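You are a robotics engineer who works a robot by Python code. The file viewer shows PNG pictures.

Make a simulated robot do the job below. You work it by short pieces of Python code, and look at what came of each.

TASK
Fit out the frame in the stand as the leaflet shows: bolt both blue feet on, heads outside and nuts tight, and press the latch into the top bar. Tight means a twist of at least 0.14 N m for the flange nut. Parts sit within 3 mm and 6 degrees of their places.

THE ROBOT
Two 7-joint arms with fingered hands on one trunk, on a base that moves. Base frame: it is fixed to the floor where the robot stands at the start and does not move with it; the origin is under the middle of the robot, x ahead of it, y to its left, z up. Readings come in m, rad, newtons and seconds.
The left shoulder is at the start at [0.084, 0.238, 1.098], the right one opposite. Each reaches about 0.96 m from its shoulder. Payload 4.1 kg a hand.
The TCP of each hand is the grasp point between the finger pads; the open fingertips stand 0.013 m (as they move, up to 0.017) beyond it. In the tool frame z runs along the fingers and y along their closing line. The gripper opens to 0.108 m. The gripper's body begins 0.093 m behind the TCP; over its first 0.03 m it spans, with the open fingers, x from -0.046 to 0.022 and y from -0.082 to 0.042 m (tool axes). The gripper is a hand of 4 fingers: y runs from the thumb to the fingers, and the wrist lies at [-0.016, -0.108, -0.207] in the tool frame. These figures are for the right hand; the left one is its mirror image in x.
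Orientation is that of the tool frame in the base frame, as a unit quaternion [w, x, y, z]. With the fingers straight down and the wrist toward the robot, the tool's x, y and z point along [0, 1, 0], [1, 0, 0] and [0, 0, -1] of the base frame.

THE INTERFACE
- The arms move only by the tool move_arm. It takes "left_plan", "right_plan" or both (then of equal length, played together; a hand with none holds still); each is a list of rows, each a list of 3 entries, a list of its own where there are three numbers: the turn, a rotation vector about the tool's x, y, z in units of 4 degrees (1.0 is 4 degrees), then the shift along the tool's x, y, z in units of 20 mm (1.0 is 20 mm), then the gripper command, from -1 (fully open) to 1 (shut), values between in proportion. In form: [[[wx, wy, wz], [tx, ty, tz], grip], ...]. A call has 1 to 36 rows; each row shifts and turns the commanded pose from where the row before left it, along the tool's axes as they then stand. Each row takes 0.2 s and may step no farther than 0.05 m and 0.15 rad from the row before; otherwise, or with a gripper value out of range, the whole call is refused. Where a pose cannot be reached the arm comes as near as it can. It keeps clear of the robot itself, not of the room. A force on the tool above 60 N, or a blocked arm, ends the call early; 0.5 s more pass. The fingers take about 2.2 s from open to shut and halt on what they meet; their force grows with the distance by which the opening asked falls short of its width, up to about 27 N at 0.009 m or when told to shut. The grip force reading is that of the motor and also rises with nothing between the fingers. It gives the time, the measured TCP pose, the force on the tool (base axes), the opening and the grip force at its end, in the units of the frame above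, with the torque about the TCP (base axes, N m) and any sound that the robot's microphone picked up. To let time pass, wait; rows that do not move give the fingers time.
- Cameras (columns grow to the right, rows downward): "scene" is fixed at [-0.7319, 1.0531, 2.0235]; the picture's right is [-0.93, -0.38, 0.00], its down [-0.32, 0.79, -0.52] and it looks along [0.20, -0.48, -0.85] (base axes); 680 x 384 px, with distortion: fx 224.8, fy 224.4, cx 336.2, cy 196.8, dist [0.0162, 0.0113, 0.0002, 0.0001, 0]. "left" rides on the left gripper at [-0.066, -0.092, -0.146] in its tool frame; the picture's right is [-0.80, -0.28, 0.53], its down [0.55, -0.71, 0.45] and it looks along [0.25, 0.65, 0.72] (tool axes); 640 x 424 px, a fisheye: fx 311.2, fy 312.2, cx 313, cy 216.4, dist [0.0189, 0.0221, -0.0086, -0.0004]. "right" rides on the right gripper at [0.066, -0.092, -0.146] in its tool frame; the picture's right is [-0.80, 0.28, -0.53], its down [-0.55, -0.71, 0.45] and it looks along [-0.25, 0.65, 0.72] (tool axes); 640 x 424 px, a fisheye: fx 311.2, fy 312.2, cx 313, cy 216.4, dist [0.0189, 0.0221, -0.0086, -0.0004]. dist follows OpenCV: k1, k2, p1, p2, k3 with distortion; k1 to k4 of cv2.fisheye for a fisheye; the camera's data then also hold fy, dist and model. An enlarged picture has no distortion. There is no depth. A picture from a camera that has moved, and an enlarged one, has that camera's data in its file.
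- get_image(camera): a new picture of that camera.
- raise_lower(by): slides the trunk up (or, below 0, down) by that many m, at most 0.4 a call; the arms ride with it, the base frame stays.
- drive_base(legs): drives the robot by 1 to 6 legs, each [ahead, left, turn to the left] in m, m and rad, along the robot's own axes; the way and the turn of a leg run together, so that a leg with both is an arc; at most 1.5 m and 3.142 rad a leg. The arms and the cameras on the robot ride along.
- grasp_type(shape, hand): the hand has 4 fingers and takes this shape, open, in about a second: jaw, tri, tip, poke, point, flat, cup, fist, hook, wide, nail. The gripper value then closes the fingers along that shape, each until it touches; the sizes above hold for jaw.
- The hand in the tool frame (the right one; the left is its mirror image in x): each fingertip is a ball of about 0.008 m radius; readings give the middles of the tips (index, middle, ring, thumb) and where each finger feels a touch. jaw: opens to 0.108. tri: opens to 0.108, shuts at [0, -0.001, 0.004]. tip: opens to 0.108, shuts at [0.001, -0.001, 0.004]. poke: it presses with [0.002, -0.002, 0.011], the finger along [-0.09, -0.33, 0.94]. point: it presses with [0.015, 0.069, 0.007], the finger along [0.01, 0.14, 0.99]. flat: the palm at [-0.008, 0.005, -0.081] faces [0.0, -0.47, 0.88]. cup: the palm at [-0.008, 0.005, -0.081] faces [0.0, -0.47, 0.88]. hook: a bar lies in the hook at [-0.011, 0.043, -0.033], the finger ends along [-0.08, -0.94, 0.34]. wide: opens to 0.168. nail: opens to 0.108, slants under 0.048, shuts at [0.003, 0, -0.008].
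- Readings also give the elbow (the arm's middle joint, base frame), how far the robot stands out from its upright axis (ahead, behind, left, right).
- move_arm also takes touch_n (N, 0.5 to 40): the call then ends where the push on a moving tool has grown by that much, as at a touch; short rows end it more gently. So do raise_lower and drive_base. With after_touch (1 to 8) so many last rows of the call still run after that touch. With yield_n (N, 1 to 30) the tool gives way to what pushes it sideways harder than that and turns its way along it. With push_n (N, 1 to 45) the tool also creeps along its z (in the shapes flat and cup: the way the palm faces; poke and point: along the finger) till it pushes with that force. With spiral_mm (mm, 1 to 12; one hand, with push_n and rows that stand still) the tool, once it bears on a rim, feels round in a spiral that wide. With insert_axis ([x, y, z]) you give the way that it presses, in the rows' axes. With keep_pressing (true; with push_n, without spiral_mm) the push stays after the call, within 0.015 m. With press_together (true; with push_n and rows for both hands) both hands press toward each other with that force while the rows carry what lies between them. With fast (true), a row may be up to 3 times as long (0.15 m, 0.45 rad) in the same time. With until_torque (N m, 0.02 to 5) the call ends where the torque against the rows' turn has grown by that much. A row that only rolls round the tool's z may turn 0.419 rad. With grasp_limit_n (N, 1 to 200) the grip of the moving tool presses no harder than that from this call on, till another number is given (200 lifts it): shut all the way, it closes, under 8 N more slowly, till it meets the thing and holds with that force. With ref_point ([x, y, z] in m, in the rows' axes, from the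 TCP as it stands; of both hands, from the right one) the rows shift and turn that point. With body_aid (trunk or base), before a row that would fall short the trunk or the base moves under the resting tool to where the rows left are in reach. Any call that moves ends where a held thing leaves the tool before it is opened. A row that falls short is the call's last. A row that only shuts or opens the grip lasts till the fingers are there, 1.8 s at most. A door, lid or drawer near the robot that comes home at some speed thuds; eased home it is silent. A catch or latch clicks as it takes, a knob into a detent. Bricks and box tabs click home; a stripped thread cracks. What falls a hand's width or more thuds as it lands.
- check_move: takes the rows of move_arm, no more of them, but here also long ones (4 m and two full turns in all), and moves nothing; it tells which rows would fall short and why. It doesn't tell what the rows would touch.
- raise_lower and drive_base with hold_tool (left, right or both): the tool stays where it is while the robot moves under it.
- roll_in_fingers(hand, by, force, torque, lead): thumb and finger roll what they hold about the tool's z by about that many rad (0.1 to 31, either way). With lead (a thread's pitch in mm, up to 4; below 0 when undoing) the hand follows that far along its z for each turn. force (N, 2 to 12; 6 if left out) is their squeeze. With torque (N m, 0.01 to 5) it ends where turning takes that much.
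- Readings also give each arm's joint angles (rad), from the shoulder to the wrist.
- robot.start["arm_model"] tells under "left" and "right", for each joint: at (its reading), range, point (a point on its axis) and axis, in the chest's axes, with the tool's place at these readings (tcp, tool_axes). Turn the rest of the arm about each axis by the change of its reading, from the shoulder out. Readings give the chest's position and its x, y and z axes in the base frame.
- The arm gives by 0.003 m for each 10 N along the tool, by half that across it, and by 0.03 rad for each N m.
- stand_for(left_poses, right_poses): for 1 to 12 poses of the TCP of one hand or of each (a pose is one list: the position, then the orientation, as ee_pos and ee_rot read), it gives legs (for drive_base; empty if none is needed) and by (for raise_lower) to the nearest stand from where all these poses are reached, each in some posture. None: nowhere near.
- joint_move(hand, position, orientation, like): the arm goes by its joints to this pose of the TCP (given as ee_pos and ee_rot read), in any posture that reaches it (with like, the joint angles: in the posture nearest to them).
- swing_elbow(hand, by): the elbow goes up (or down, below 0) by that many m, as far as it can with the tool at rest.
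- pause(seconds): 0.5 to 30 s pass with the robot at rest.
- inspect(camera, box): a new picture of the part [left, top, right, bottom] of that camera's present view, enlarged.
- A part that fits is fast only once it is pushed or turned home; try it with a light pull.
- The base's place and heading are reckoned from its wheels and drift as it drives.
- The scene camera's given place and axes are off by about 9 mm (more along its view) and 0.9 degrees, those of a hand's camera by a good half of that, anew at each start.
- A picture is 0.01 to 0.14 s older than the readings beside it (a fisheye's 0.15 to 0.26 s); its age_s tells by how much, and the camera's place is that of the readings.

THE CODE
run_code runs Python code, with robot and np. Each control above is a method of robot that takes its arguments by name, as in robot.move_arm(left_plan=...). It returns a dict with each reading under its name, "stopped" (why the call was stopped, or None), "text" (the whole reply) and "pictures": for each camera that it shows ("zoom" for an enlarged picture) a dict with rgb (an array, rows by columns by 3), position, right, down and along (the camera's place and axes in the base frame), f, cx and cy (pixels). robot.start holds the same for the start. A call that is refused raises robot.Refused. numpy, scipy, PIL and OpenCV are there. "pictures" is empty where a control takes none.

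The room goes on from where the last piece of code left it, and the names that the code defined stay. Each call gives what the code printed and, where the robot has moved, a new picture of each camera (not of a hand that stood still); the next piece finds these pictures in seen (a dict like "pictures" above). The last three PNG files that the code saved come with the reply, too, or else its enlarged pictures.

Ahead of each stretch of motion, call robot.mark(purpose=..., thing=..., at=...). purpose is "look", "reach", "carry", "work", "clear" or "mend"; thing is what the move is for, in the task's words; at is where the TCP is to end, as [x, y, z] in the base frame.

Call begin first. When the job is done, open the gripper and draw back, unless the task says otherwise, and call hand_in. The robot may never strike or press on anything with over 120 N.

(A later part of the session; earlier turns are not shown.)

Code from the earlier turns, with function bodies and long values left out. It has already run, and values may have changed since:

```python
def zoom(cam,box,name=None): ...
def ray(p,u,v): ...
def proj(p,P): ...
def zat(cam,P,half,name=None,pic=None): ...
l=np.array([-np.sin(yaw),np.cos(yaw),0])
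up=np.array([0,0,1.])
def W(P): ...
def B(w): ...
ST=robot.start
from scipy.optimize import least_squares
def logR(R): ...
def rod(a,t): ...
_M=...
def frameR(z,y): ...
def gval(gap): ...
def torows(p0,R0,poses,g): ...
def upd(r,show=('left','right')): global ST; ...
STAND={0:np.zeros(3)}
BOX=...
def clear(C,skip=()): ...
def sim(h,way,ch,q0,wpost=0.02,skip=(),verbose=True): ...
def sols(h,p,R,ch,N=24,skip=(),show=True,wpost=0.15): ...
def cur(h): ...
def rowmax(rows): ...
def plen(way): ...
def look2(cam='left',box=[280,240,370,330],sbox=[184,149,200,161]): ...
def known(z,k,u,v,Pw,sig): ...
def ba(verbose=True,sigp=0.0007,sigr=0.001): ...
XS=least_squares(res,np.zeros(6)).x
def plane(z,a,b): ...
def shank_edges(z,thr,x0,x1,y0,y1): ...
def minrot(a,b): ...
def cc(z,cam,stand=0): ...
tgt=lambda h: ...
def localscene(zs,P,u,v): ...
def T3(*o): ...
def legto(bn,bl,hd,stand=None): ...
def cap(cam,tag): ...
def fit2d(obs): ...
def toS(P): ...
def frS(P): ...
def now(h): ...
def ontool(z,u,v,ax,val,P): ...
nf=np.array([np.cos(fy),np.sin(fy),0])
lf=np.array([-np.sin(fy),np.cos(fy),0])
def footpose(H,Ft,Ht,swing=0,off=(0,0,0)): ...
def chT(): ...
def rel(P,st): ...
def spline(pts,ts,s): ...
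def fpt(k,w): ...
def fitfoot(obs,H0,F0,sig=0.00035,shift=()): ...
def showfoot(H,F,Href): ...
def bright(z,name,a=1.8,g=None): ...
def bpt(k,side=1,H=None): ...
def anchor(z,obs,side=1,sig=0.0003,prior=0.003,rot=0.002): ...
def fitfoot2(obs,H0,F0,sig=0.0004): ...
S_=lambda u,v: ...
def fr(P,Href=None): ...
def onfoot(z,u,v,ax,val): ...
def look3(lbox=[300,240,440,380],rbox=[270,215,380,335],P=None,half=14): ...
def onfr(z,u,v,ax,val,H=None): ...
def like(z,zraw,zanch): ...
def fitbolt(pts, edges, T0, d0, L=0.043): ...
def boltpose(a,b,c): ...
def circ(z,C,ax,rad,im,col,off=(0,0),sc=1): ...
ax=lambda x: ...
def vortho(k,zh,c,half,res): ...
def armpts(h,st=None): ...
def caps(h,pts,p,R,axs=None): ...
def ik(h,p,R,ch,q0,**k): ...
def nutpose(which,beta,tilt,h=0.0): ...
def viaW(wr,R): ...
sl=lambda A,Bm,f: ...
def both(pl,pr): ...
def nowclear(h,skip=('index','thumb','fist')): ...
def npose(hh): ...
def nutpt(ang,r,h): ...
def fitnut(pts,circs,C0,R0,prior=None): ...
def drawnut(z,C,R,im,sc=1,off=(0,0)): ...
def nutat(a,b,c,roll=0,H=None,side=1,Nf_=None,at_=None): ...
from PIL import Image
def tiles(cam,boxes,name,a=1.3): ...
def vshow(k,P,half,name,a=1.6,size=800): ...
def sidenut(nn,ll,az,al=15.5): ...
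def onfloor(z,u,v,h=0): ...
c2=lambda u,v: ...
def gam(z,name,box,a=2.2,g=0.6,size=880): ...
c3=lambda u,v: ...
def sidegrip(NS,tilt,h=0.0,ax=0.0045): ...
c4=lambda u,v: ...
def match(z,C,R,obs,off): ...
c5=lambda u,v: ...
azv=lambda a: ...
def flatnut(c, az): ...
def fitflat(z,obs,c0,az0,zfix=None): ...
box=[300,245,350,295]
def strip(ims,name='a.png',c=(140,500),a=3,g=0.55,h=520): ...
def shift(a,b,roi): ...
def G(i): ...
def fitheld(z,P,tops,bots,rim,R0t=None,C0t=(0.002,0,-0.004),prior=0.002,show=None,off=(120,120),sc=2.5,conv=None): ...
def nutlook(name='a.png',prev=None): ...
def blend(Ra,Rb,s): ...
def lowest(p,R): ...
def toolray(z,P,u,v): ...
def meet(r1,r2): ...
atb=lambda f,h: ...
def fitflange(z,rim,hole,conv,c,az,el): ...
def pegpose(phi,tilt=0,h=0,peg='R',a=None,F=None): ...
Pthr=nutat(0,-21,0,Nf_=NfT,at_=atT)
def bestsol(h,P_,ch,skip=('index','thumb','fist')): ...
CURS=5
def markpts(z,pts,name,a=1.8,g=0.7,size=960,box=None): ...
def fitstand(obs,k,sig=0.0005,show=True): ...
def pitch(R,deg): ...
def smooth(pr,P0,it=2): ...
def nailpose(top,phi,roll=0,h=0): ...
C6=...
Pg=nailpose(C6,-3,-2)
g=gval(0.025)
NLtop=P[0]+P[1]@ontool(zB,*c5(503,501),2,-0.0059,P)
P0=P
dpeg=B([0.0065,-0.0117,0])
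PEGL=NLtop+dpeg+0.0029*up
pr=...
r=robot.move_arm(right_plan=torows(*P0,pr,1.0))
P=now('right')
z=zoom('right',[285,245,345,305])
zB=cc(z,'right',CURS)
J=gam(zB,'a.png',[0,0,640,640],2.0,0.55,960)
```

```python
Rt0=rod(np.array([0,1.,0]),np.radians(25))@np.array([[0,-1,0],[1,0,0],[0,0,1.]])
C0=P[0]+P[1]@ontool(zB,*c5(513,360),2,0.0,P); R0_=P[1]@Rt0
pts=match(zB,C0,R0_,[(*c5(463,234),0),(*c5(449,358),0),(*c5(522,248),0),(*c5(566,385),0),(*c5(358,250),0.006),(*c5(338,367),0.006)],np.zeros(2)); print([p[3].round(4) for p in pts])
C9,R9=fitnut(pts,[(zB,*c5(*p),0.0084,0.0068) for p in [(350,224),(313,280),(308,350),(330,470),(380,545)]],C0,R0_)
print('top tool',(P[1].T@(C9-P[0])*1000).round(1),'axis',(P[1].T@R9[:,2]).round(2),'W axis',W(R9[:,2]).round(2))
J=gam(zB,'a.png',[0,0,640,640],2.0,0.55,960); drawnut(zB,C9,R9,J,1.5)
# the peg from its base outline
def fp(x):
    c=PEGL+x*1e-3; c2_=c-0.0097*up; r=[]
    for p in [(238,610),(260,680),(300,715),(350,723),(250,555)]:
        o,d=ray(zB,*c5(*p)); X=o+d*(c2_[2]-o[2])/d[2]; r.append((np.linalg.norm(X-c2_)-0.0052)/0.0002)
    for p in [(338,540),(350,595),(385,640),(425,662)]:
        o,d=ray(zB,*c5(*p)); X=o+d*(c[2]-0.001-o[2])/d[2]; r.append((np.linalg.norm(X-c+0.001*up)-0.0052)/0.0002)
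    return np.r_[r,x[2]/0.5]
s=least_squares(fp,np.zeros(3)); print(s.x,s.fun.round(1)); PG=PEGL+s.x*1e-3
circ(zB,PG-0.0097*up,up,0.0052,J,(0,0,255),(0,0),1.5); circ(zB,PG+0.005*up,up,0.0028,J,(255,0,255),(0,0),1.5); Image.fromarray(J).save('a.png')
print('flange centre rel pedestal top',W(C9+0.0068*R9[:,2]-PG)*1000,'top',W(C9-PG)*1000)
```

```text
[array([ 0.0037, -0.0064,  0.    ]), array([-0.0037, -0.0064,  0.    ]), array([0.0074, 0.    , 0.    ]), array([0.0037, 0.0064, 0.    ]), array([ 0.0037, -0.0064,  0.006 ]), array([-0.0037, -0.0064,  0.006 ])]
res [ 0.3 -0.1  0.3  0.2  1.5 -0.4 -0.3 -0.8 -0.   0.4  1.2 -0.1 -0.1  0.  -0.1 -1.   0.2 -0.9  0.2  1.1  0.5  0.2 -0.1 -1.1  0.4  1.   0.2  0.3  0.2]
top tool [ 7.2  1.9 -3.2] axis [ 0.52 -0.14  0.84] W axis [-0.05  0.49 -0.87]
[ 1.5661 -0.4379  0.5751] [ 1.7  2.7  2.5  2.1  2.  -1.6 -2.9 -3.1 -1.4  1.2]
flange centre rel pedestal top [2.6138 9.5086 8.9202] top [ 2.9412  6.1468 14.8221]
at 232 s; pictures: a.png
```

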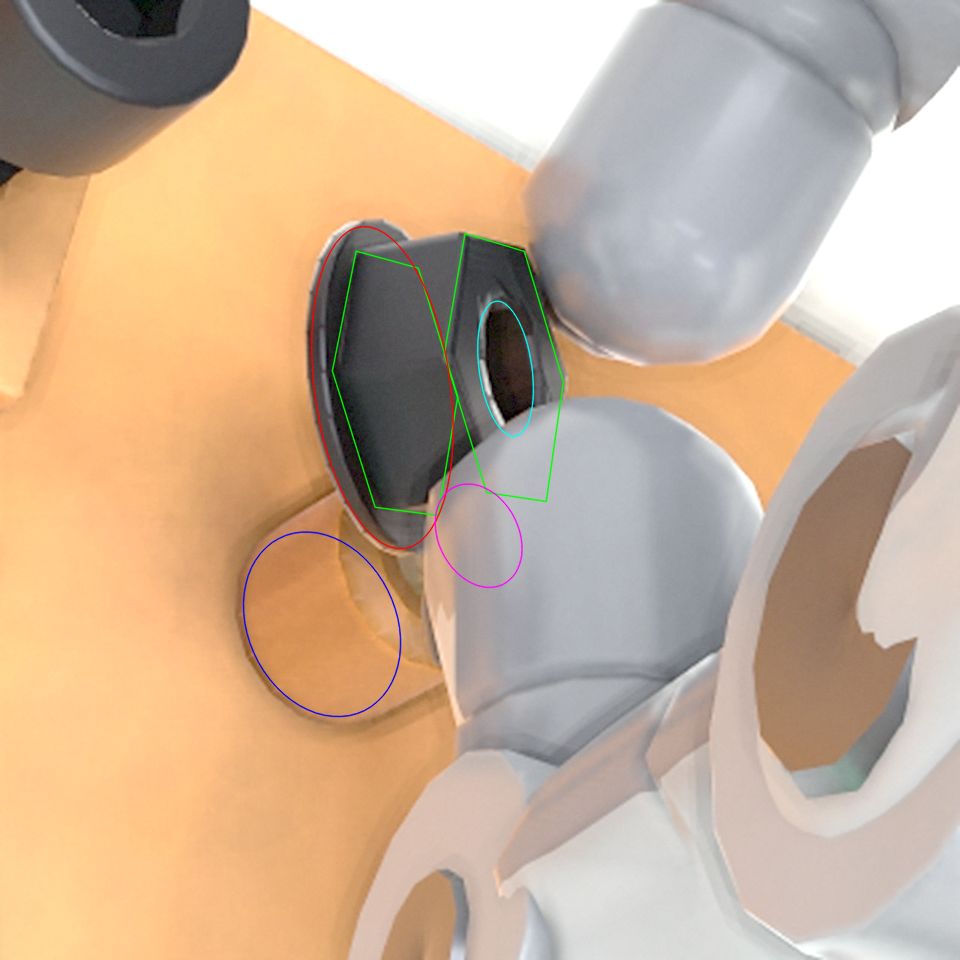

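```python
P0=P; d=B([-0.0028,-0.0092,0.0])
pr=[(P0[0]+0.002*up,P0[1]),(P0[0]+0.003*up+0.3*d,P0[1]),(P0[0]+0.003*up+0.7*d,P0[1]),(P0[0]+0.0015*up+d,P0[1])]
r=robot.move_arm(right_plan=torows(*P0,pr,1.0)); upd(r,show=('right',)); print(ST['right_fingertips'])
P=now('right'); z=zoom('right',[285,245,345,305]); zB=cc(z,'right',CURS); J=gam(zB,'a.png',[0,0,640,640],2.0,0.55,960); circ(zB,PG-0.0097*up,up,0.0052,J,(0,0,255),(0,0),1.5); drawnut(zB,C9+P[0]-P0[0],R9,J,1.5); Image.fromarray(J).save('a.png')
```

```text
t 233.1 stopped: None
right W [0.7218 0.1502 0.7916] F(W) [-0.9253 -0.7961 -0.2   ] T(W) [-0.0025 -0.0097  0.01  ] gap 0.0042 gf 3.2 elbowW [ 0.3733 -0.0645  0.8647] q [0.843, 0.25, -0.696, 1.539, 0.157, -1.566, 0.927]
  > right_touch: [[0.0071, 0.0069, 0.0007], -, -, [0.0063, -0.0073, -0.0001]]
  > right joints allow a turn about the tool's z of: [1.745, -2.269]
[[0.0032, 0.0109, -0.0067], [-0.0086, -0.004, -0.0583], [-0.0263, -0.007, -0.0659], [0.0025, -0.0112, -0.0086]]
at 233 s; pictures: scene, right, a.png
```

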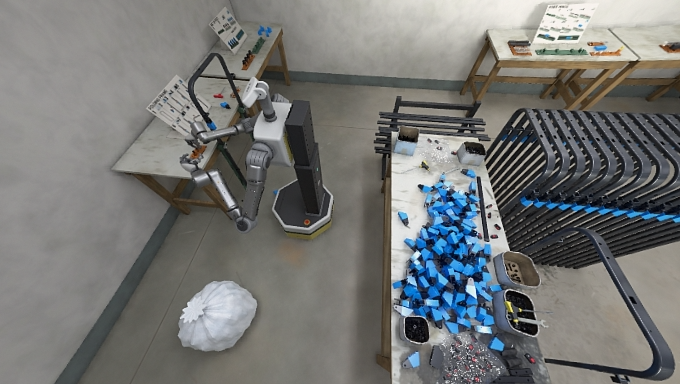

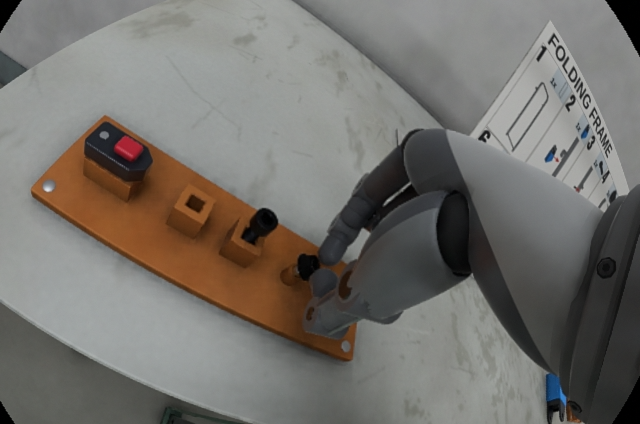

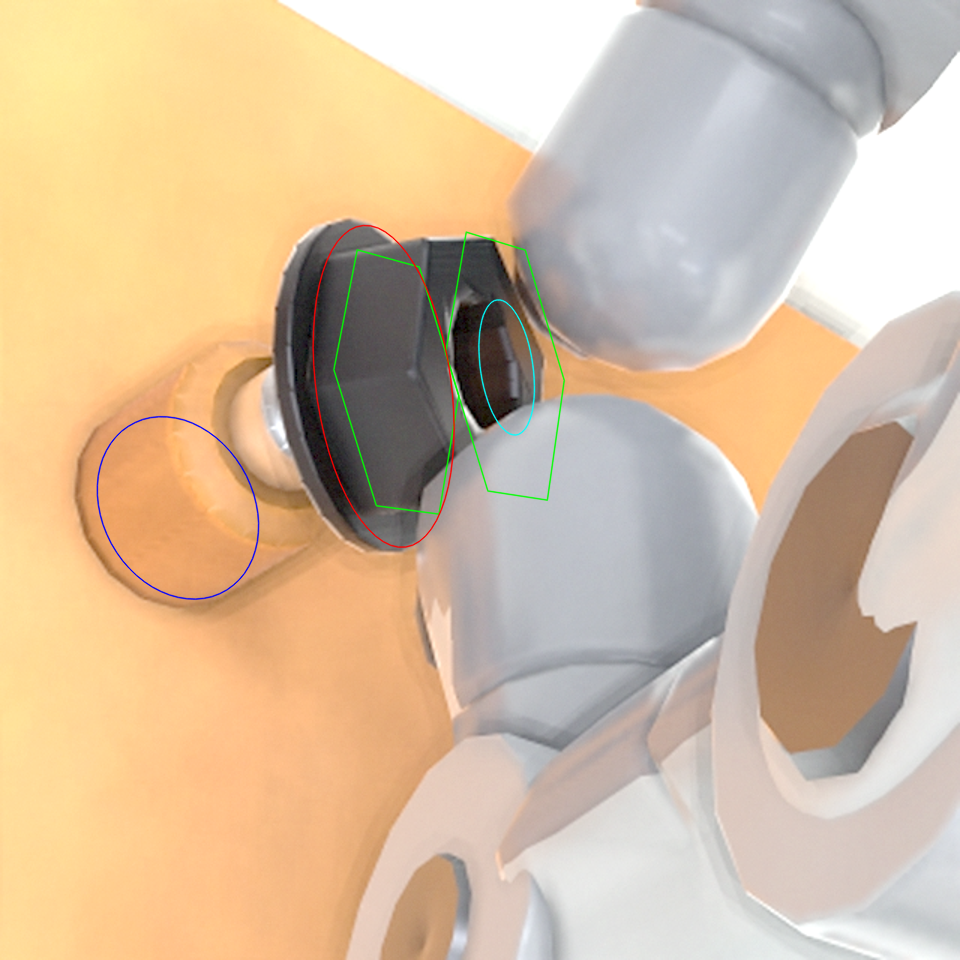

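```python
C0=C9+P[0]-P0[0]; off=np.array(c5(483,365))-proj(zB,C0)[0]
pts=match(zB,C0,R9,[(*c5(423,239),0),(*c5(414,371),0),(*c5(492,238),0),(*c5(546,368),0),(*c5(327,262),0.006),(*c5(314,384),0.006)],off)
C10,R10=fitnut(pts,[(zB,*c5(*p),0.0084,0.0068) for p in [(325,224),(285,270),(272,340),(295,470),(360,548)]],C0+0.0015*P[1][:,2]+0.001*P[1][:,0],R9)
print('top tool',(P[1].T@(C10-P[0])*1000).round(1),'W axis',W(R10[:,2]).round(2))
def fp(x):
    c=PG+x[:3]*1e-3; c2_=c-0.0097*up; r=[]; rad=0.0055
    for p in [(76,480),(92,555),(135,593),(185,606),(95,425)]:
        o,d=ray(zB,*c5(*p)); X=o+d*(c2_[2]-o[2])/d[2]; r.append((np.linalg.norm(X-c2_)-rad)/0.0002)
    for p in [(168,420),(180,480),(225,528),(280,546),(195,360)]:
        o,d=ray(zB,*c5(*p)); X=o+d*(c[2]-0.001-o[2])/d[2]; r.append((np.linalg.norm(X-c+0.001*up)-rad)/0.0002)
    return np.r_[r,x[2]/0.3]
s=least_squares(fp,np.zeros(3)); print(s.x,s.fun.round(1)); PG2=PG+s.x*1e-3
o,d=ray(zB,*proj(zB,C10)[0])
for k in (0,0.0015): print('flange centre rel pedestal top',(W(C10+k*d+0.0068*R10[:,2]-PG2)*1000).round(1),'top z tool',(P[1].T@(C10+k*d-P[0])*1000).round(1))
```

```text
res [ 0.4 -0.5  0.6 -0.   1.  -0.4 -0.3 -0.8  0.   0.4  0.7  0.   0.   1.3 -0.4 -1.8  1.2 -1.8  0.5  0.8  1.3  1.3 -0.4 -0.5  0.2  0.7 -0.1 -0.1  0.2]
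top tool [ 8.9  0.6 -3.8] W axis [-0.04  0.44 -0.9 ]
[-0.558   0.8072  0.1209] [ 0.5  2.3  1.4  1.3  1.3 -1.6 -1.6 -2.1 -0.5  0.2  0.4]
flange centre rel pedestal top [-1.   0.1 10. ] top z tool [ 8.9  0.6 -3.8]
flange centre rel pedestal top [-0.2 -0.5  8.9] top z tool [ 8.3  1.4 -2.6]
at 233 s; pictures: none, as the robot has not moved
```

```python
P0=P; d=B([0.0005,0.0003,0])
pr=[(P0[0]+d-h*up,P0[1]) for h in (0.003,0.005,0.0065,0.008)]
r=robot.move_arm(right_plan=torows(*P0,pr,1.0),touch_n=1.5); upd(r,show=('right',)); print(ST['right_fingertips'])
P=now('right'); z=zoom('right',[285,245,345,305]); zB=cc(z,'right',CURS); J=gam(zB,'a.png',[0,0,640,640],2.0,0.55,960)
```

```text
t 234.2 stopped: stopped in row 3 (right hand): the held thing left the tool; the commanded pose is now the measured one
right W [0.7225 0.152  0.7867] F(W) [-0.5852 -0.6764 -0.4   ] T(W) [ 0.0439  0.0507 -0.05  ] gap 0.0 gf 3.0 elbowW [ 0.3703 -0.064   0.8605] q [0.843, 0.246, -0.7, 1.529, 0.154, -1.555, 0.929]
  > right joints allow a turn about the tool's z of: [1.745, -2.269]
  > stopped in row 3 (right hand): the held thing left the tool; the commanded pose is now the measured one
[[0.0033, 0.0066, -0.0073], [-0.0087, -0.0048, -0.0517], [-0.027, -0.0068, -0.06], [0.0021, -0.0072, -0.0094]]
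at 234 s; pictures: scene, right, a.png
```

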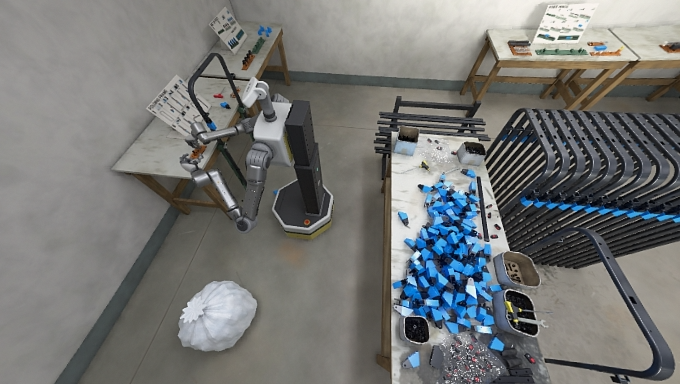

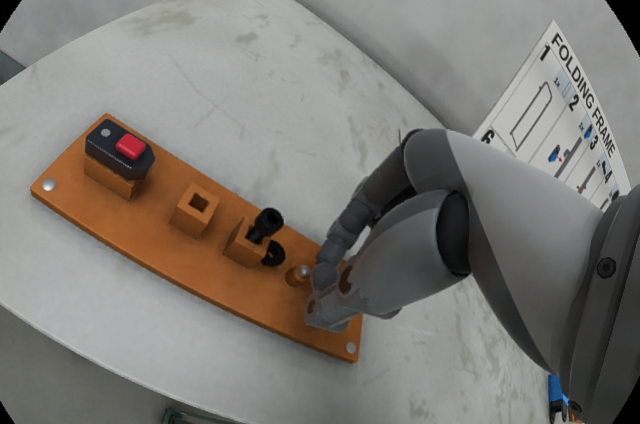

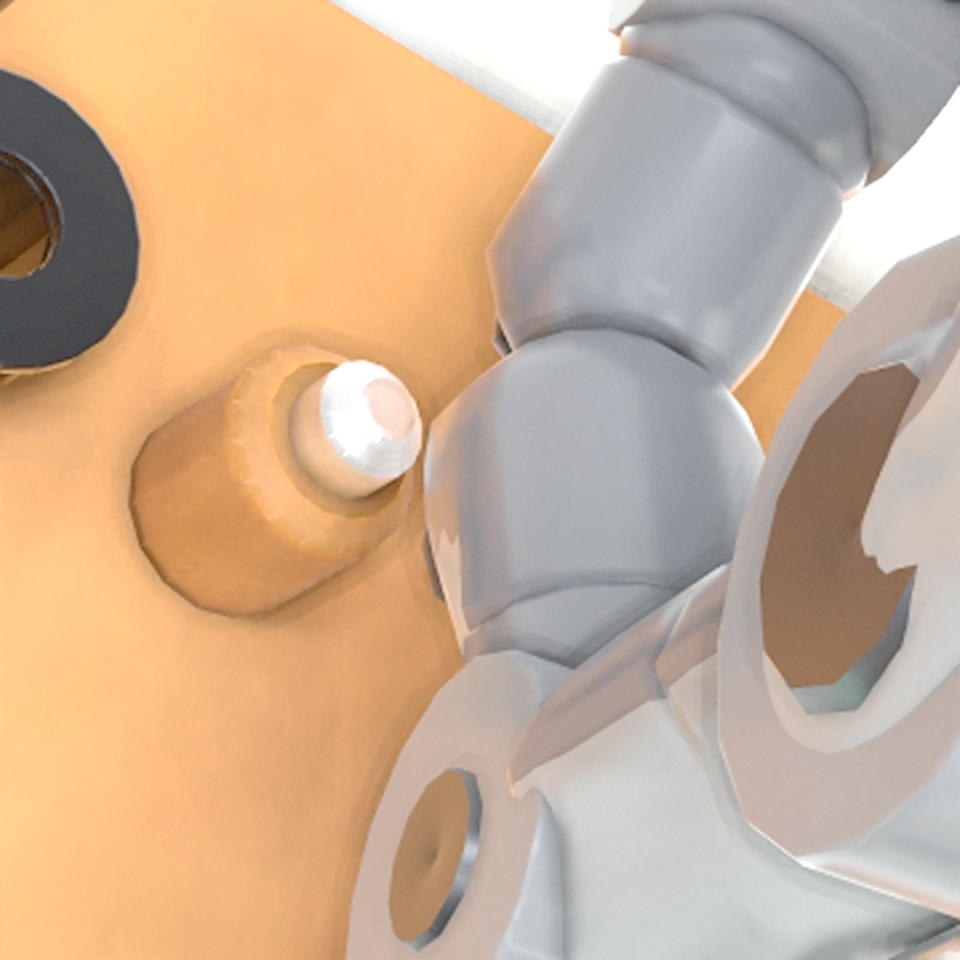

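```python
z=zoom('right',[235,215,315,295]); zB=cc(z,'right',CURS); J=gam(zB,'a.png',[0,0,640,640],2.0,0.55,960)
z=zoom('right',[255,235,295,275]); zC=cc(z,'right',CURS); J=gam(zC,'b.png',[120,120,520,520],2.4,0.5,1000)
z=zat('left',PG,25); zL=cc(z,'left',CURS); gam(zL,'c.png',[0,0,640,640],1.6,0.7,960);
```

```text
at 234 s; pictures: a.png, b.png, c.png
```

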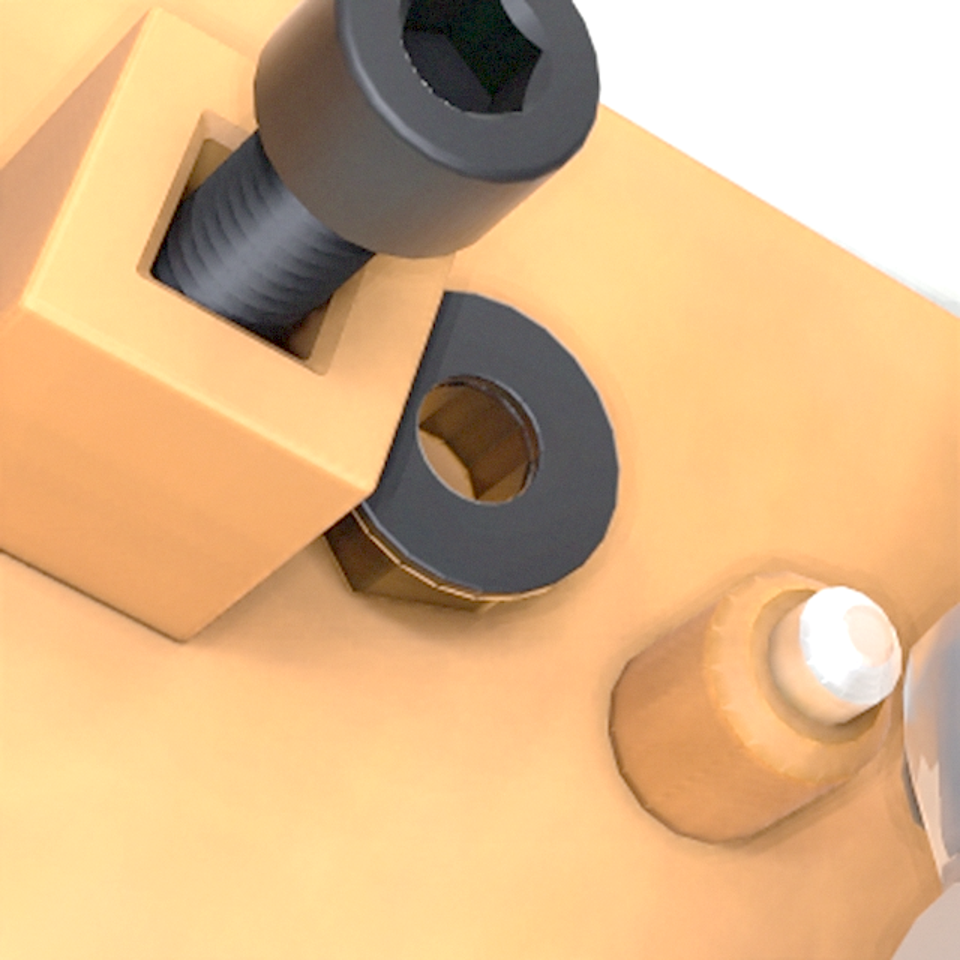

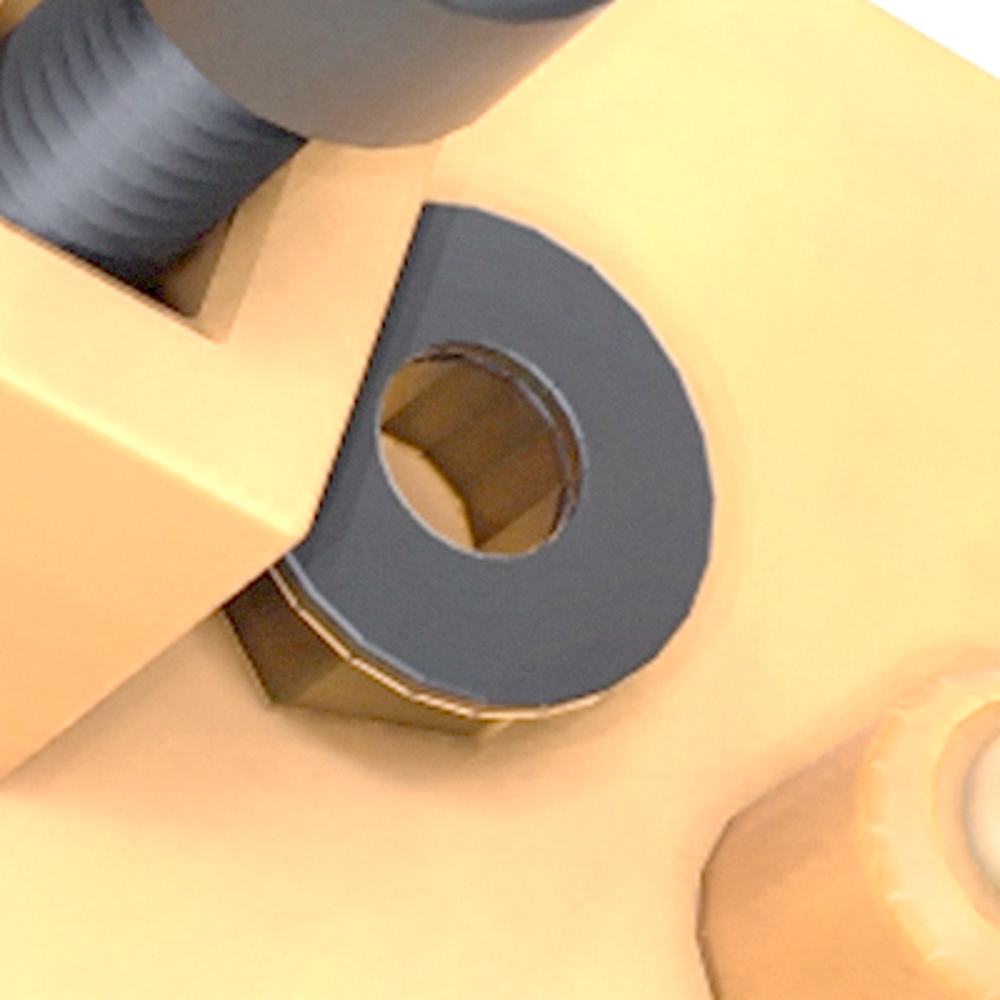

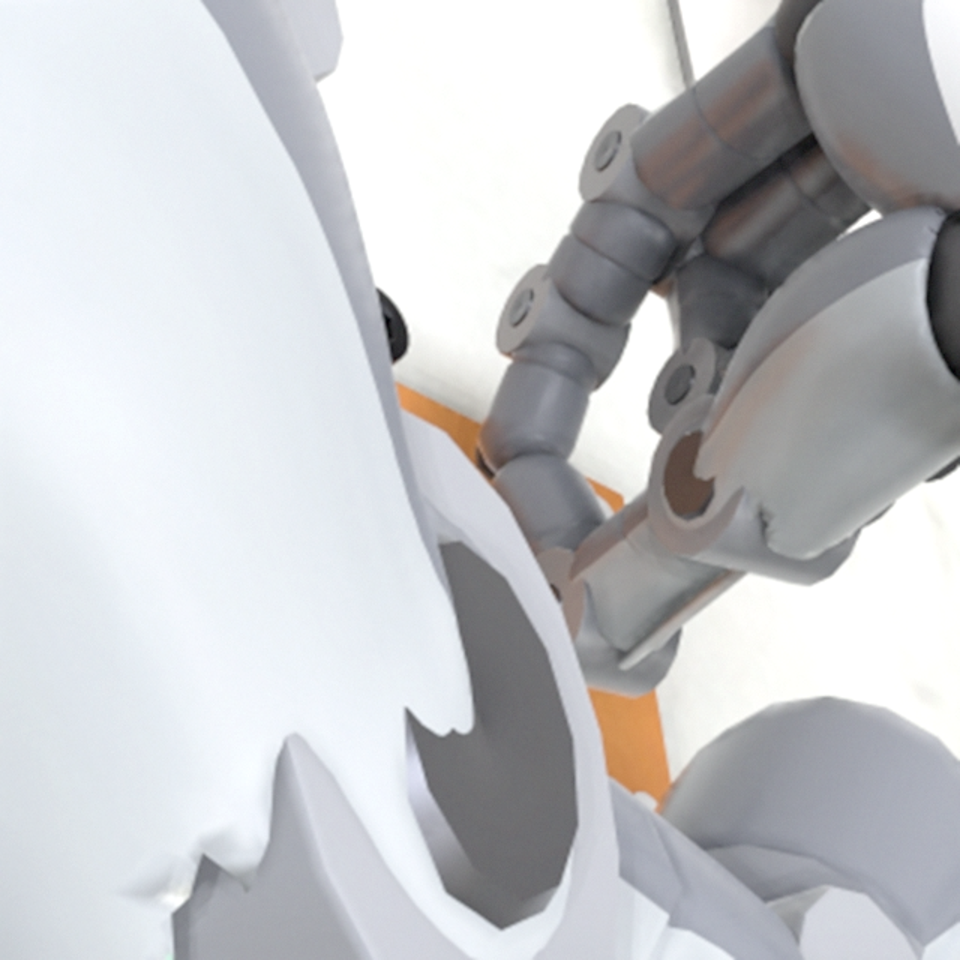

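```python
print(ST.keys())
for h in ['left','right']:
    p,R=now(h)
    print(h,W(p).round(4),R.round(3))
```

```text
dict_keys(['stopped', 'text', 't', 'left_ee_pos', 'left_ee_rot', 'left_force', 'left_torque', 'left_finger_gap', 'left_grip_force', 'left_shape', 'left_fingertips', 'left_joint angles', 'left_elbow', 'right_ee_pos', 'right_ee_rot', 'right_force', 'right_torque', 'right_finger_gap', 'right_grip_force', 'right_shape', 'right_fingertips', 'right_joint angles', 'right_elbow', 'trunk travel left (down, up)', 'robot x, y, heading', 'stands out', 'chest position', 'chest axes', 'pictures', 'arm_model', "left joints allow a turn about the tool's z of", 'left_touch', "right joints allow a turn about the tool's z of", 'stopped in row 5 (left hand)', 'left_mean force', 'right_mean force', 'stopped in row 9 (left hand)', 'right_touch', 'stopped in row 10 (left hand)', 'stopped in row 4 (right hand)', 'heard', 'stopped in row 21 (right hand)', 'stopped in row 7 (right hand)', 'stopped in row 3 (right hand)', 'stopped in row 19 (right hand)', 'stopped in row 9 (right hand)', 'stopped in row 14 (right hand)', 'stopped in row 8 (right hand)'])
left [0.541  0.3697 0.9988] [[-0.072  0.913  0.402]
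 [ 0.127  0.408 -0.904]
 [-0.989 -0.014 -0.145]]
right [0.7428 0.1392 0.7877] [[-0.164  0.984  0.073]
 [ 0.986  0.166 -0.027]
 [-0.039  0.067 -0.997]]
at 234 s; pictures: none, as the robot has not moved
```

```python
from PIL import Image
for c in ['scene','left','right']:
    r=robot.get_image(camera=c)
    p=r['pictures'][c]
    globals()['pic_'+c]=p
    Image.fromarray(p['rgb']).resize((p['rgb'].shape[1]*2,p['rgb'].shape[0]*2),Image.LANCZOS).save(c+'.png')
print(ST['right_fingertips'],ST['left_fingertips'],ST['chest position'])
```

```text
[[0.0033, 0.0066, -0.0073], [-0.0087, -0.0048, -0.0517], [-0.027, -0.0068, -0.06], [0.0021, -0.0072, -0.0094]] [[0.0001, 0.0371, -0.0007], [0.0095, -0.0038, -0.051], [0.0269, -0.007, -0.0585], [0.003, -0.0384, -0.0038]] [-0.0642, 0.1932, 1.0894]
at 234 s; pictures: scene.png, left.png, right.png
```

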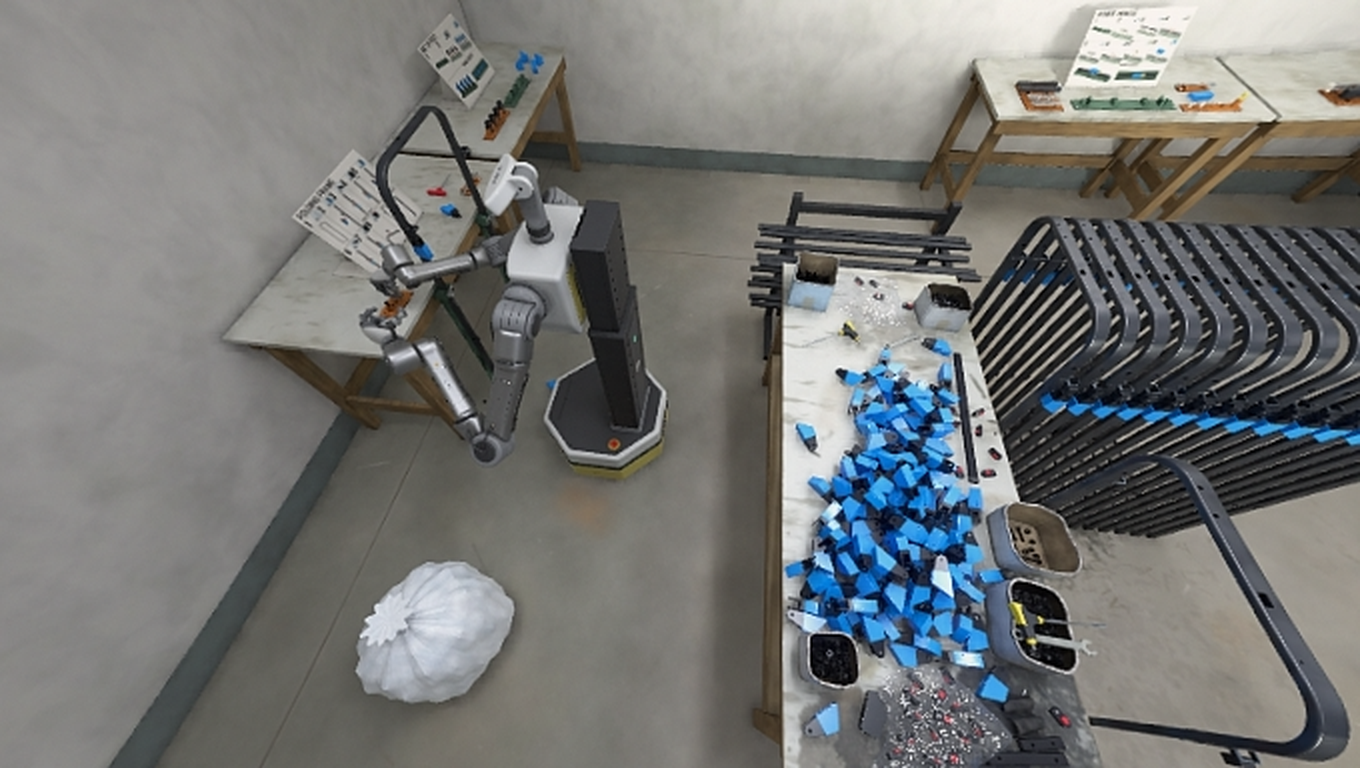

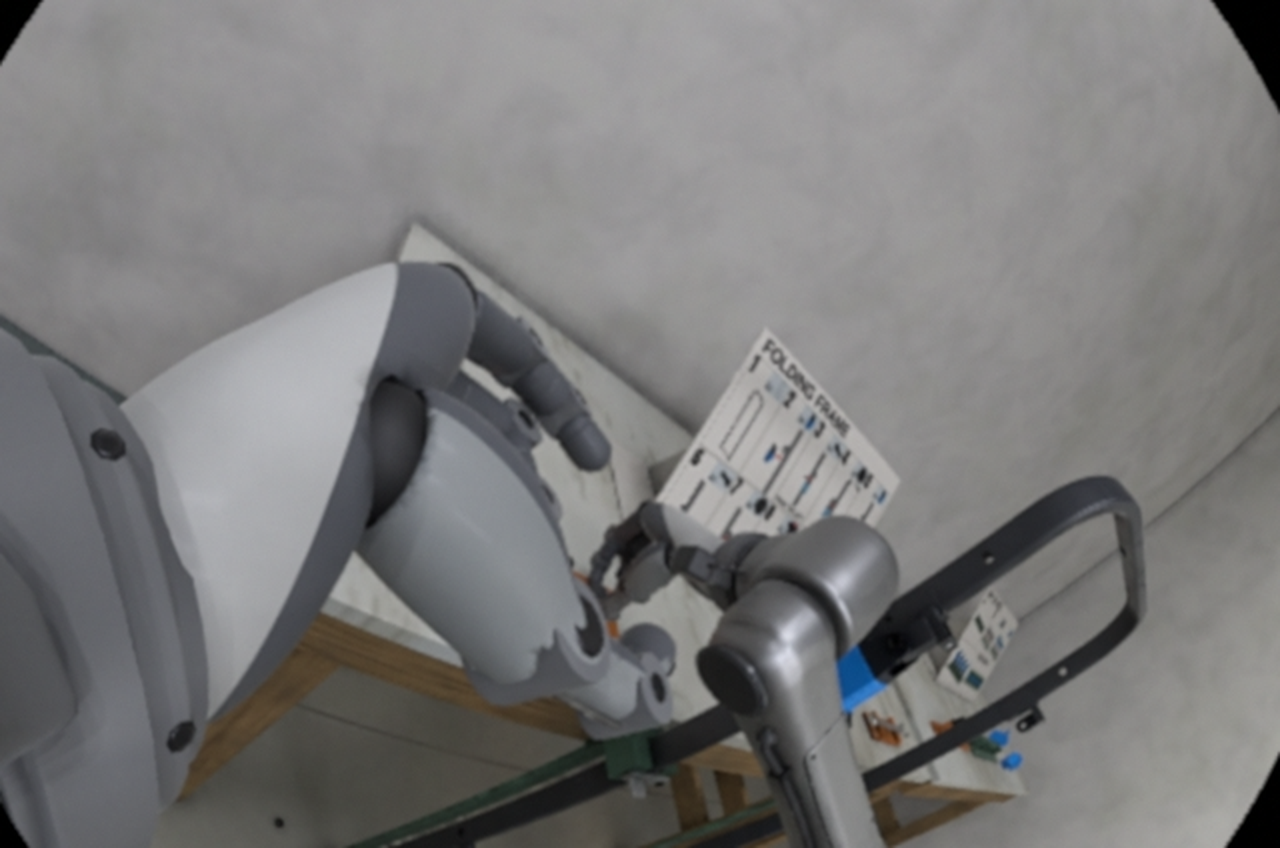

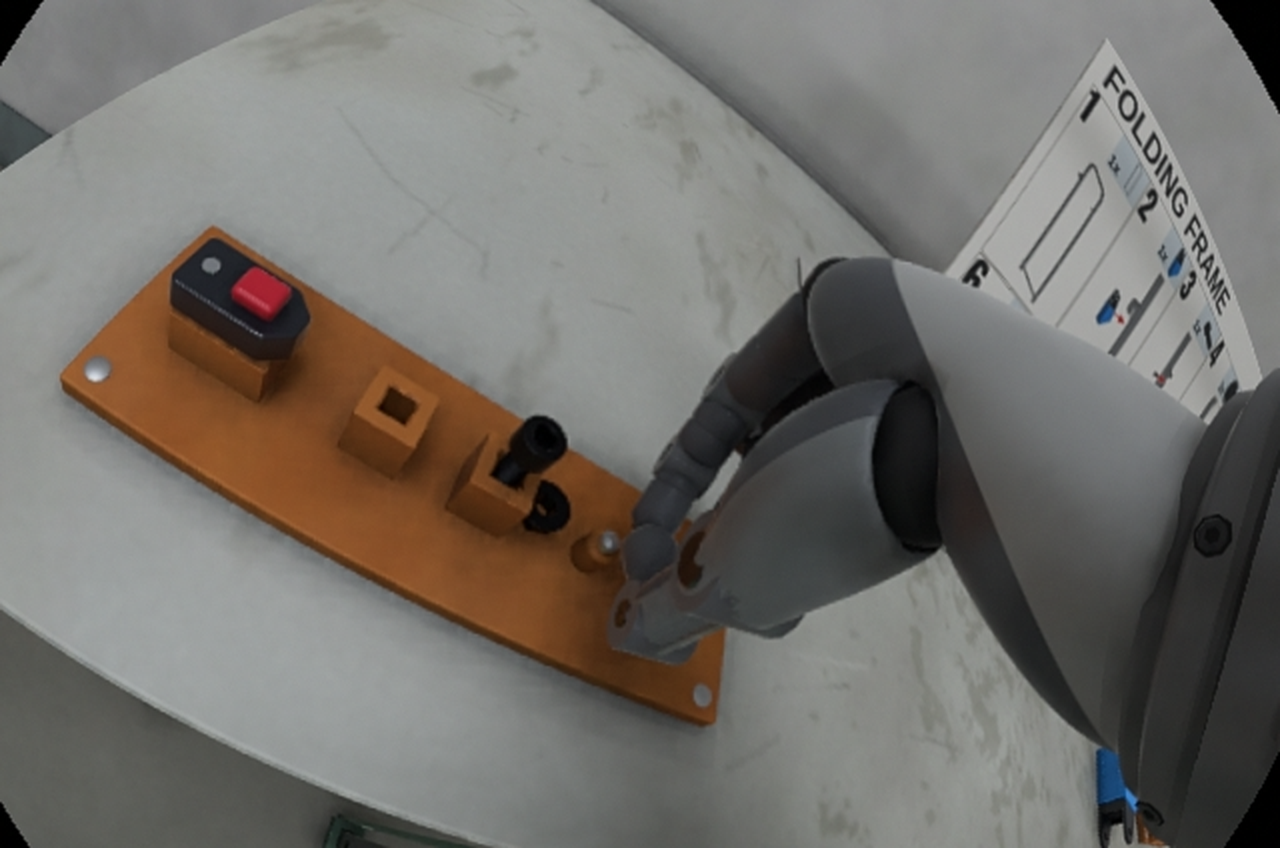

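```python
zN=zoom('right',[235,222,305,292])
print(zN['rgb'].shape, zN['f'], zN.keys())
gam(zN,'a.png',[0,0,zN['rgb'].shape[1],zN['rgb'].shape[0]],a=2.2,g=0.55,size=1000)
```

```text
(640, 640, 3) 2387.5 dict_keys(['position', 'right', 'down', 'along', 'f', 'cx', 'cy', 'age_s', 'rgb'])
at 234 s; pictures: a.png
```

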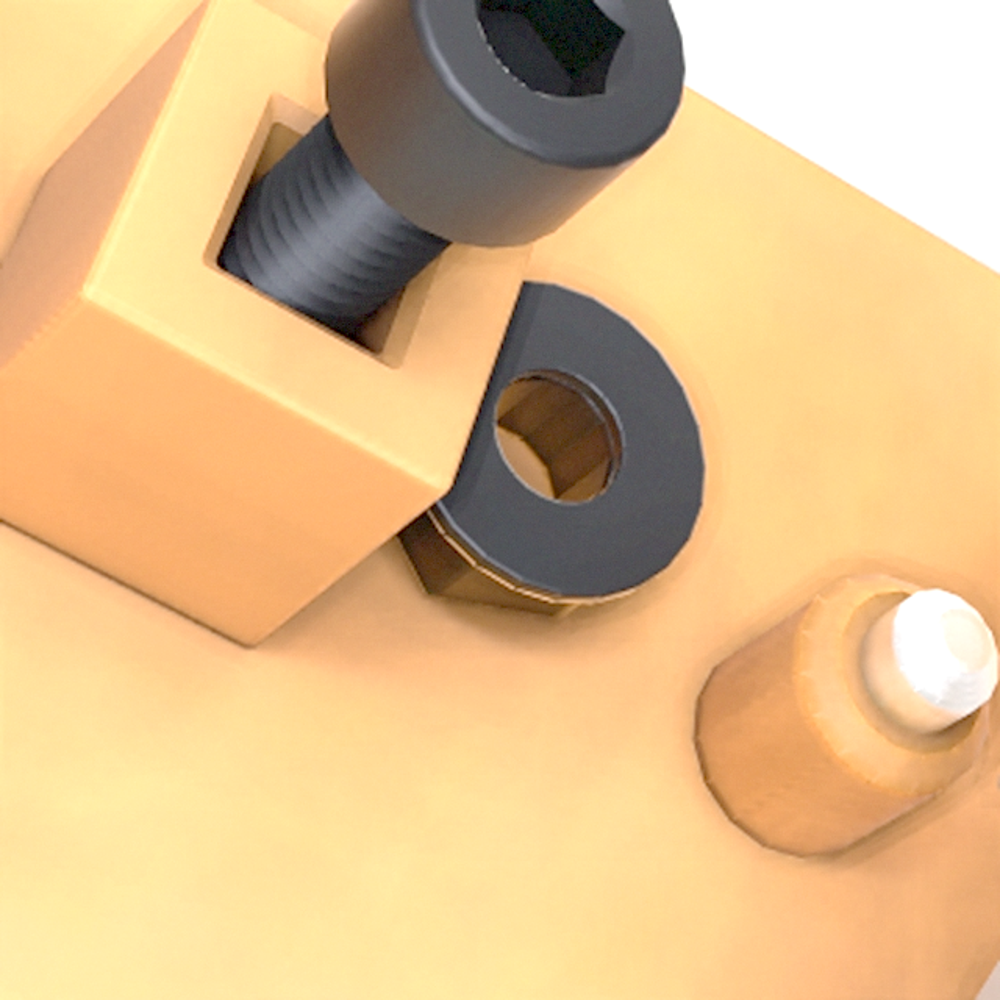

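```python
k=640/1000
z=cc(zN,'right',CURS)
P=now('right')
hb=0.769
def of(u,v,h): return onfloor(z,u*k,v*k,h)
print('hole',of(559,436,hb+0.0068))
rim=[(705,470),(698,420),(660,340),(605,298),(545,283),(690,535),(650,578),(600,598),(520,585),(470,548),(440,512)]
pts=np.array([of(u,v,hb+0.0068) for u,v in rim])
from scipy.optimize import least_squares
s=least_squares(lambda x:np.linalg.norm(pts[:,:2]-x[:2],axis=1)-x[2],[0.745,0.165,0.008]); print('rim',s.x,s.fun.round(4))
c1=of(428,594,hb); c2=of(558,613,hb); print('hex',c1,c2,np.linalg.norm(c1-c2))
for c in (c1,c2): d=c[:2]-s.x[:2]; print(np.degrees(np.arctan2(d[1],d[0])),np.linalg.norm(d))
print('block floor',of(250,646,hb),of(0,522,hb))
for h in (0.785,0.787,0.789,0.791): print(h,of(442,492,h),of(86,293,h),of(523,282,h))
pp=np.array([of(u,v,hb) for u,v in [(697,735),(702,700),(712,785),(745,830),(800,855),(845,848)]])
s2=least_squares(lambda x:np.linalg.norm(pp[:,:2]-x[:2],axis=1)-0.0055,[0.745,0.147]); print('peg',s2.x,s2.fun.round(4))
print('pin top',of(948,648,0.7845))
print('bolt top',of(548,10,0.8077))
print(W(P[0]))
```

```text
hole [0.7491 0.1692 0.7758]
rim [0.7492 0.1693 0.0086] [-0.0001 -0.      0.0003  0.0001 -0.0003 -0.0001 -0.0001  0.0001  0.0002  0.     -0.0001]
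hex [0.7418 0.1707 0.769 ] [0.7443 0.1638 0.769 ] 0.007362279675534908
169.1572426395707 0.007532861612095419
-131.52572200782353 0.007341765837885343
block floor [0.7347 0.1783 0.769 ] [0.7346 0.1917 0.769 ]
0.785 [0.7369 0.1772 0.785 ] [0.7373 0.1956 0.785 ] [0.7494 0.1768 0.785 ]
0.787 [0.7356 0.1779 0.787 ] [0.736  0.1961 0.787 ] [0.7479 0.1774 0.787 ]
0.789 [0.7343 0.1786 0.789 ] [0.7347 0.1965 0.789 ] [0.7464 0.1781 0.789 ]
0.791 [0.733  0.1793 0.791 ] [0.7334 0.1969 0.791 ] [0.7449 0.1788 0.791 ]
peg [0.7434 0.1492] [ 0.0001  0.0001 -0.0001 -0.     -0.      0.0002]
pin top [0.7431 0.1497 0.7845]
bolt top [0.7454 0.1874 0.8077]
[0.7428 0.1392 0.7877]
at 234 s; pictures: none, as the robot has not moved
```

```python
print(BOX)
for nm in ['Pthr','Phd']:
    try:
        v=globals()[nm]; print(nm,W(v[0]).round(4)); print(np.array([W(v[1][:,i]) for i in range(3)]).round(3))
    except Exception as e: print(nm,e,globals().get(nm))
print('nf',W(nf),'lf',W(lf))
print(ST['right_joint angles'],ST['left_joint angles'])
print(_M['right']['rng'].round(2).tolist()); print(_M['left']['rng'].round(2).tolist())
print(STAND[5],XS)
```

```text
{'legL': ([0.607, 0.0165, 0], [0.647, 0.0345, 1.17]), 'legR': ([0.604, -0.441, 0], [0.644, -0.423, 1.17]), 'top': ([0.609, -0.4, 1.198], [0.649, -0.01, 1.219]), 'cL': ([0.609, -0.03, 1.13], [0.649, 0.025, 1.205]), 'cR': ([0.609, -0.436, 1.13], [0.649, -0.38, 1.205]), 'loopL': ([0.581, 0.019, 1.018], [0.61, 0.049, 1.028]), 'loopR': ([0.578, -0.456, 1.018], [0.607, -0.426, 1.029]), 'table': ([0.662, -0.8, 0.66], [1.3, 0.385, 0.762]), 'table2': ([0.66, -2.0, 0.66], [1.3, -0.84, 0.762]), 'clampL': ([0.58, -0.005, 0.7], [0.67, 0.056, 0.74]), 'clampR': ([0.58, -0.467, 0.7], [0.67, -0.405, 0.74]), 'leaf1': ([0.875, -0.39, 0.76], [1.05, 0.04, 0.86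]), 'leaf2': ([0.92, -0.39, 0.86], [1.05, 0.04, 0.96]), 'leaf3': ([0.96, -0.39, 0.96], [1.08, 0.04, 1.06]), 'footL': ([0.578, 0.036, 0.91], [0.622, 0.063, 1.02]), 'headL': ([0.586, 0.028, 0.989], [0.6, 0.07, 1.003]), 'tleg1': ([0.682, -0.735, 0], [0.74, -0.68, 0.7]), 'tleg2': ([0.6815, -0.925, 0], [0.738, -0.87, 0.7]), 'floor': ([-1, -3, -0.1], [2, 2, 0.0]), 'stray': ([0.32, -0.06, 0], [0.42, 0.04, 0.03]), 'standR': ([0.59, -0.46, 0], [0.68, -0.4, 0.7]), 'standL': ([0.59, 0.0, 0], [0.68, 0.06, 0.7]), 'sockB': ([0.733, 0.175, 0.76], [0.753, 0.196, 0.808]), 'latch': ([0.725, 0.24, 0.76], [0.76, 0.29, 0.81])}
Pthr [0.5931 0.0177 0.9966]
[[-1.     0.008  0.   ]
 [-0.001 -0.122  0.993]
 [ 0.007  0.993  0.122]]
Phd [0.5934 0.0644 0.996 ]
[[ 0.     0.    -1.   ]
 [ 1.    -0.008  0.   ]
 [-0.008 -1.    -0.   ]]
nf [ 1.     -0.0075  0.    ] lf [0.0075 1.     0.    ]
[0.843, 0.246, -0.7, 1.529, 0.154, -1.555, 0.929] [0.127, 0.752, -0.086, 2.496, 0.862, -0.794, 1.646]
[[-1.15, 2.97], [-0.4, 2.57], [-2.57, 2.57], [0.03, 2.51], [-2.86, 2.86], [-2.01, 2.01], [-3.0, 3.0]]
[[-1.15, 2.97], [-0.4, 2.57], [-2.57, 2.57], [0.03, 2.51], [-2.86, 2.86], [-2.01, 2.01], [-3.0, 3.0]]
[ 0.0154  0.0074 -0.0216] [ 0.0102 -0.0013  0.0161 -0.0003 -0.0057 -0.0004]
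at 234 s; pictures: none, as the robot has not moved
```

```python
NL=B((0.7492,0.1693,hb))   # nut L, hex end on the board
def nailposeL(c,phi,h=0,roll=4,off=(0.002,-0.0008)):
    # left hand; c: point of the surface under the nut's middle
    R=frameR(-up,azv(phi))@rod(np.array([0,0,1.]),np.radians(-2.0))@rod(np.array([1.,0,0]),np.radians(-4.0))@rod(np.array([0,1.,0]),np.radians(-roll))
    return c+h*up-R@np.array([-off[0],off[1],0.0008]),R
PR=now('right'); PL=now('left')
Rtk=frameR(lf,rod(lf,np.radians(0))@up); Rtk=Pthr[1]
HO=B((0.52,0.015,0.996))
Rw=(HO-0.05*lf,Rtk)
wayR=[PR,(B((0.738,0.150,0.815)),PR[1]),(B((0.67,0.164,0.83)),PR[1]),(B((0.56,0.165,0.835)),PR[1]),(B((0.50,0.08,0.90)),blend(PR[1],Rtk,0.4)),Rw]
qR,oR=sim('right',wayR,chT(),ST['right_joint angles'],skip=('index','thumb'))
Lp=nailposeL(NL-0.0012*l,-1,0.03)
wayL=[PL,(B((0.63,0.31,0.94)),blend(PL[1],Lp[1],0.55)),(B((0.735,0.19,0.86)),Lp[1]),Lp]
qL,oL=sim('left',wayL,chT(),ST['left_joint angles'],skip=('index','thumb'))
qL2,oL=sim('left',[Lp,nailposeL(NL-0.0012*l,-1,0)],chT(),qL,skip=('index','thumb'))
print({k:clear({k:v}) for k,v in oL[-1][1].items()})
print(np.degrees(np.linalg.norm(logR(PR[1].T@Rtk))))
```

```text
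right err 0.065 margin 0.03 q [ 0.4   0.99 -0.7   1.67  0.35  1.31  1.04] elbow [ 0.21 -0.34  0.9 ] (np.float64(0.025), 'fist', 'footL', [0.53, 0.13, 0.86])
left err 0.000 margin 0.05 q [ 1.12  0.39 -1.13  1.49  0.49 -1.35  1.35] elbow [0.45 0.49 0.96] (np.float64(0.022), 'fist', 'sockB', [0.75, 0.17, 0.8])
left err 0.000 margin 0.68 q [ 1.08  0.37 -1.14  1.45  0.45 -1.31  1.36] elbow [0.44 0.48 0.94] (np.float64(-0.005), 'fist', 'sockB', [0.75, 0.17, 0.77])
{'upper': (np.float64(0.239), 'upper', 'table'), 'elbow': (np.float64(0.167), 'elbow', 'table'), 'fore': (np.float64(0.076), 'fore', 'footL'), 'wrist': (np.float64(0.068), 'wrist', 'footL'), 'w2': (np.float64(0.071), 'w2', 'sockB'), 'palm': (np.float64(0.008), 'palm', 'sockB'), 'fist': (np.float64(-0.005), 'fist', 'sockB'), 'thumb': (np.float64(-0.006), 'thumb', 'sockB'), 'index': (np.float64(0.005), 'index', 'sockB'), 'cam': (np.float64(0.028), 'cam', 'footL')}
125.67309289212325
at 234 s; pictures: none, as the robot has not moved
```

```python
print('Pthr'); o=sols('right',*Pthr,chT(),skip=('index','thumb','fist'))
print('Rw'); o=sols('right',*Rw,chT(),skip=('index','thumb','fist'))
for q,C in oR[::3]: print(q.round(2))
zL=zoom('left',[270,235,370,335]); gam(zL,'a.png',[0,0,640,640],a=1.6,g=0.7,size=900)
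```

```text
Pthr
    [ 0.59  0.83 -0.78  1.46  0.33  1.29  1.06] m 0.72 elbow [ 0.29 -0.28  0.89] (np.float64(0.047), 'palm', 'legL')
    [ 0.47  0.37  0.22  1.5   2.61 -1.35 -1.16] m 0.26 elbow [ 0.27 -0.17  0.79] (np.float64(0.047), 'palm', 'legL')
    [ 0.69  0.91 -0.66  1.32 -2.79 -1.35 -1.84] m 0.08 elbow [ 0.3  -0.3   0.93] (np.float64(0.047), 'palm', 'legL')
Rw
    [ 0.4   0.99 -0.7   1.67  0.34  1.31  1.04] m 0.70 elbow [ 0.21 -0.33  0.9 ] (np.float64(0.112), 'palm', 'loopL')
    [ 0.29  0.42  0.33  1.69  2.68 -1.35 -1.06] m 0.18 elbow [ 0.21 -0.19  0.77] (np.float64(0.104), 'wrist', 'table')
    [ 0.49  1.07 -0.54  1.52 -2.75 -1.37 -1.85] m 0.12 elbow [ 0.23 -0.35  0.94] (np.float64(0.109), 'wrist', 'legR')
[ 0.88  0.23 -0.69  1.55  0.17 -1.61  0.93]
[ 0.79  0.23 -0.73  1.85  0.11 -1.85  1.  ]
[ 0.69  0.22 -0.82  2.12  0.04 -1.98  1.05]
[ 0.54  0.38 -0.77  2.38  0.04 -1.79  1.01]
[ 0.34  0.57 -0.65  2.48  0.11 -1.38  0.95]
[ 0.13  0.79 -0.52  2.48  0.21 -0.81  0.93]
[ 0.05  0.95 -0.44  2.42  0.37 -0.23  0.86]
[ 0.1   1.1  -0.53  2.23  0.45  0.32  0.83]
[ 0.23  1.11 -0.65  2.    0.41  0.8   0.91]
[ 0.36  1.03 -0.7   1.75  0.35  1.19  1.01]
at 234 s; pictures: a.png
```

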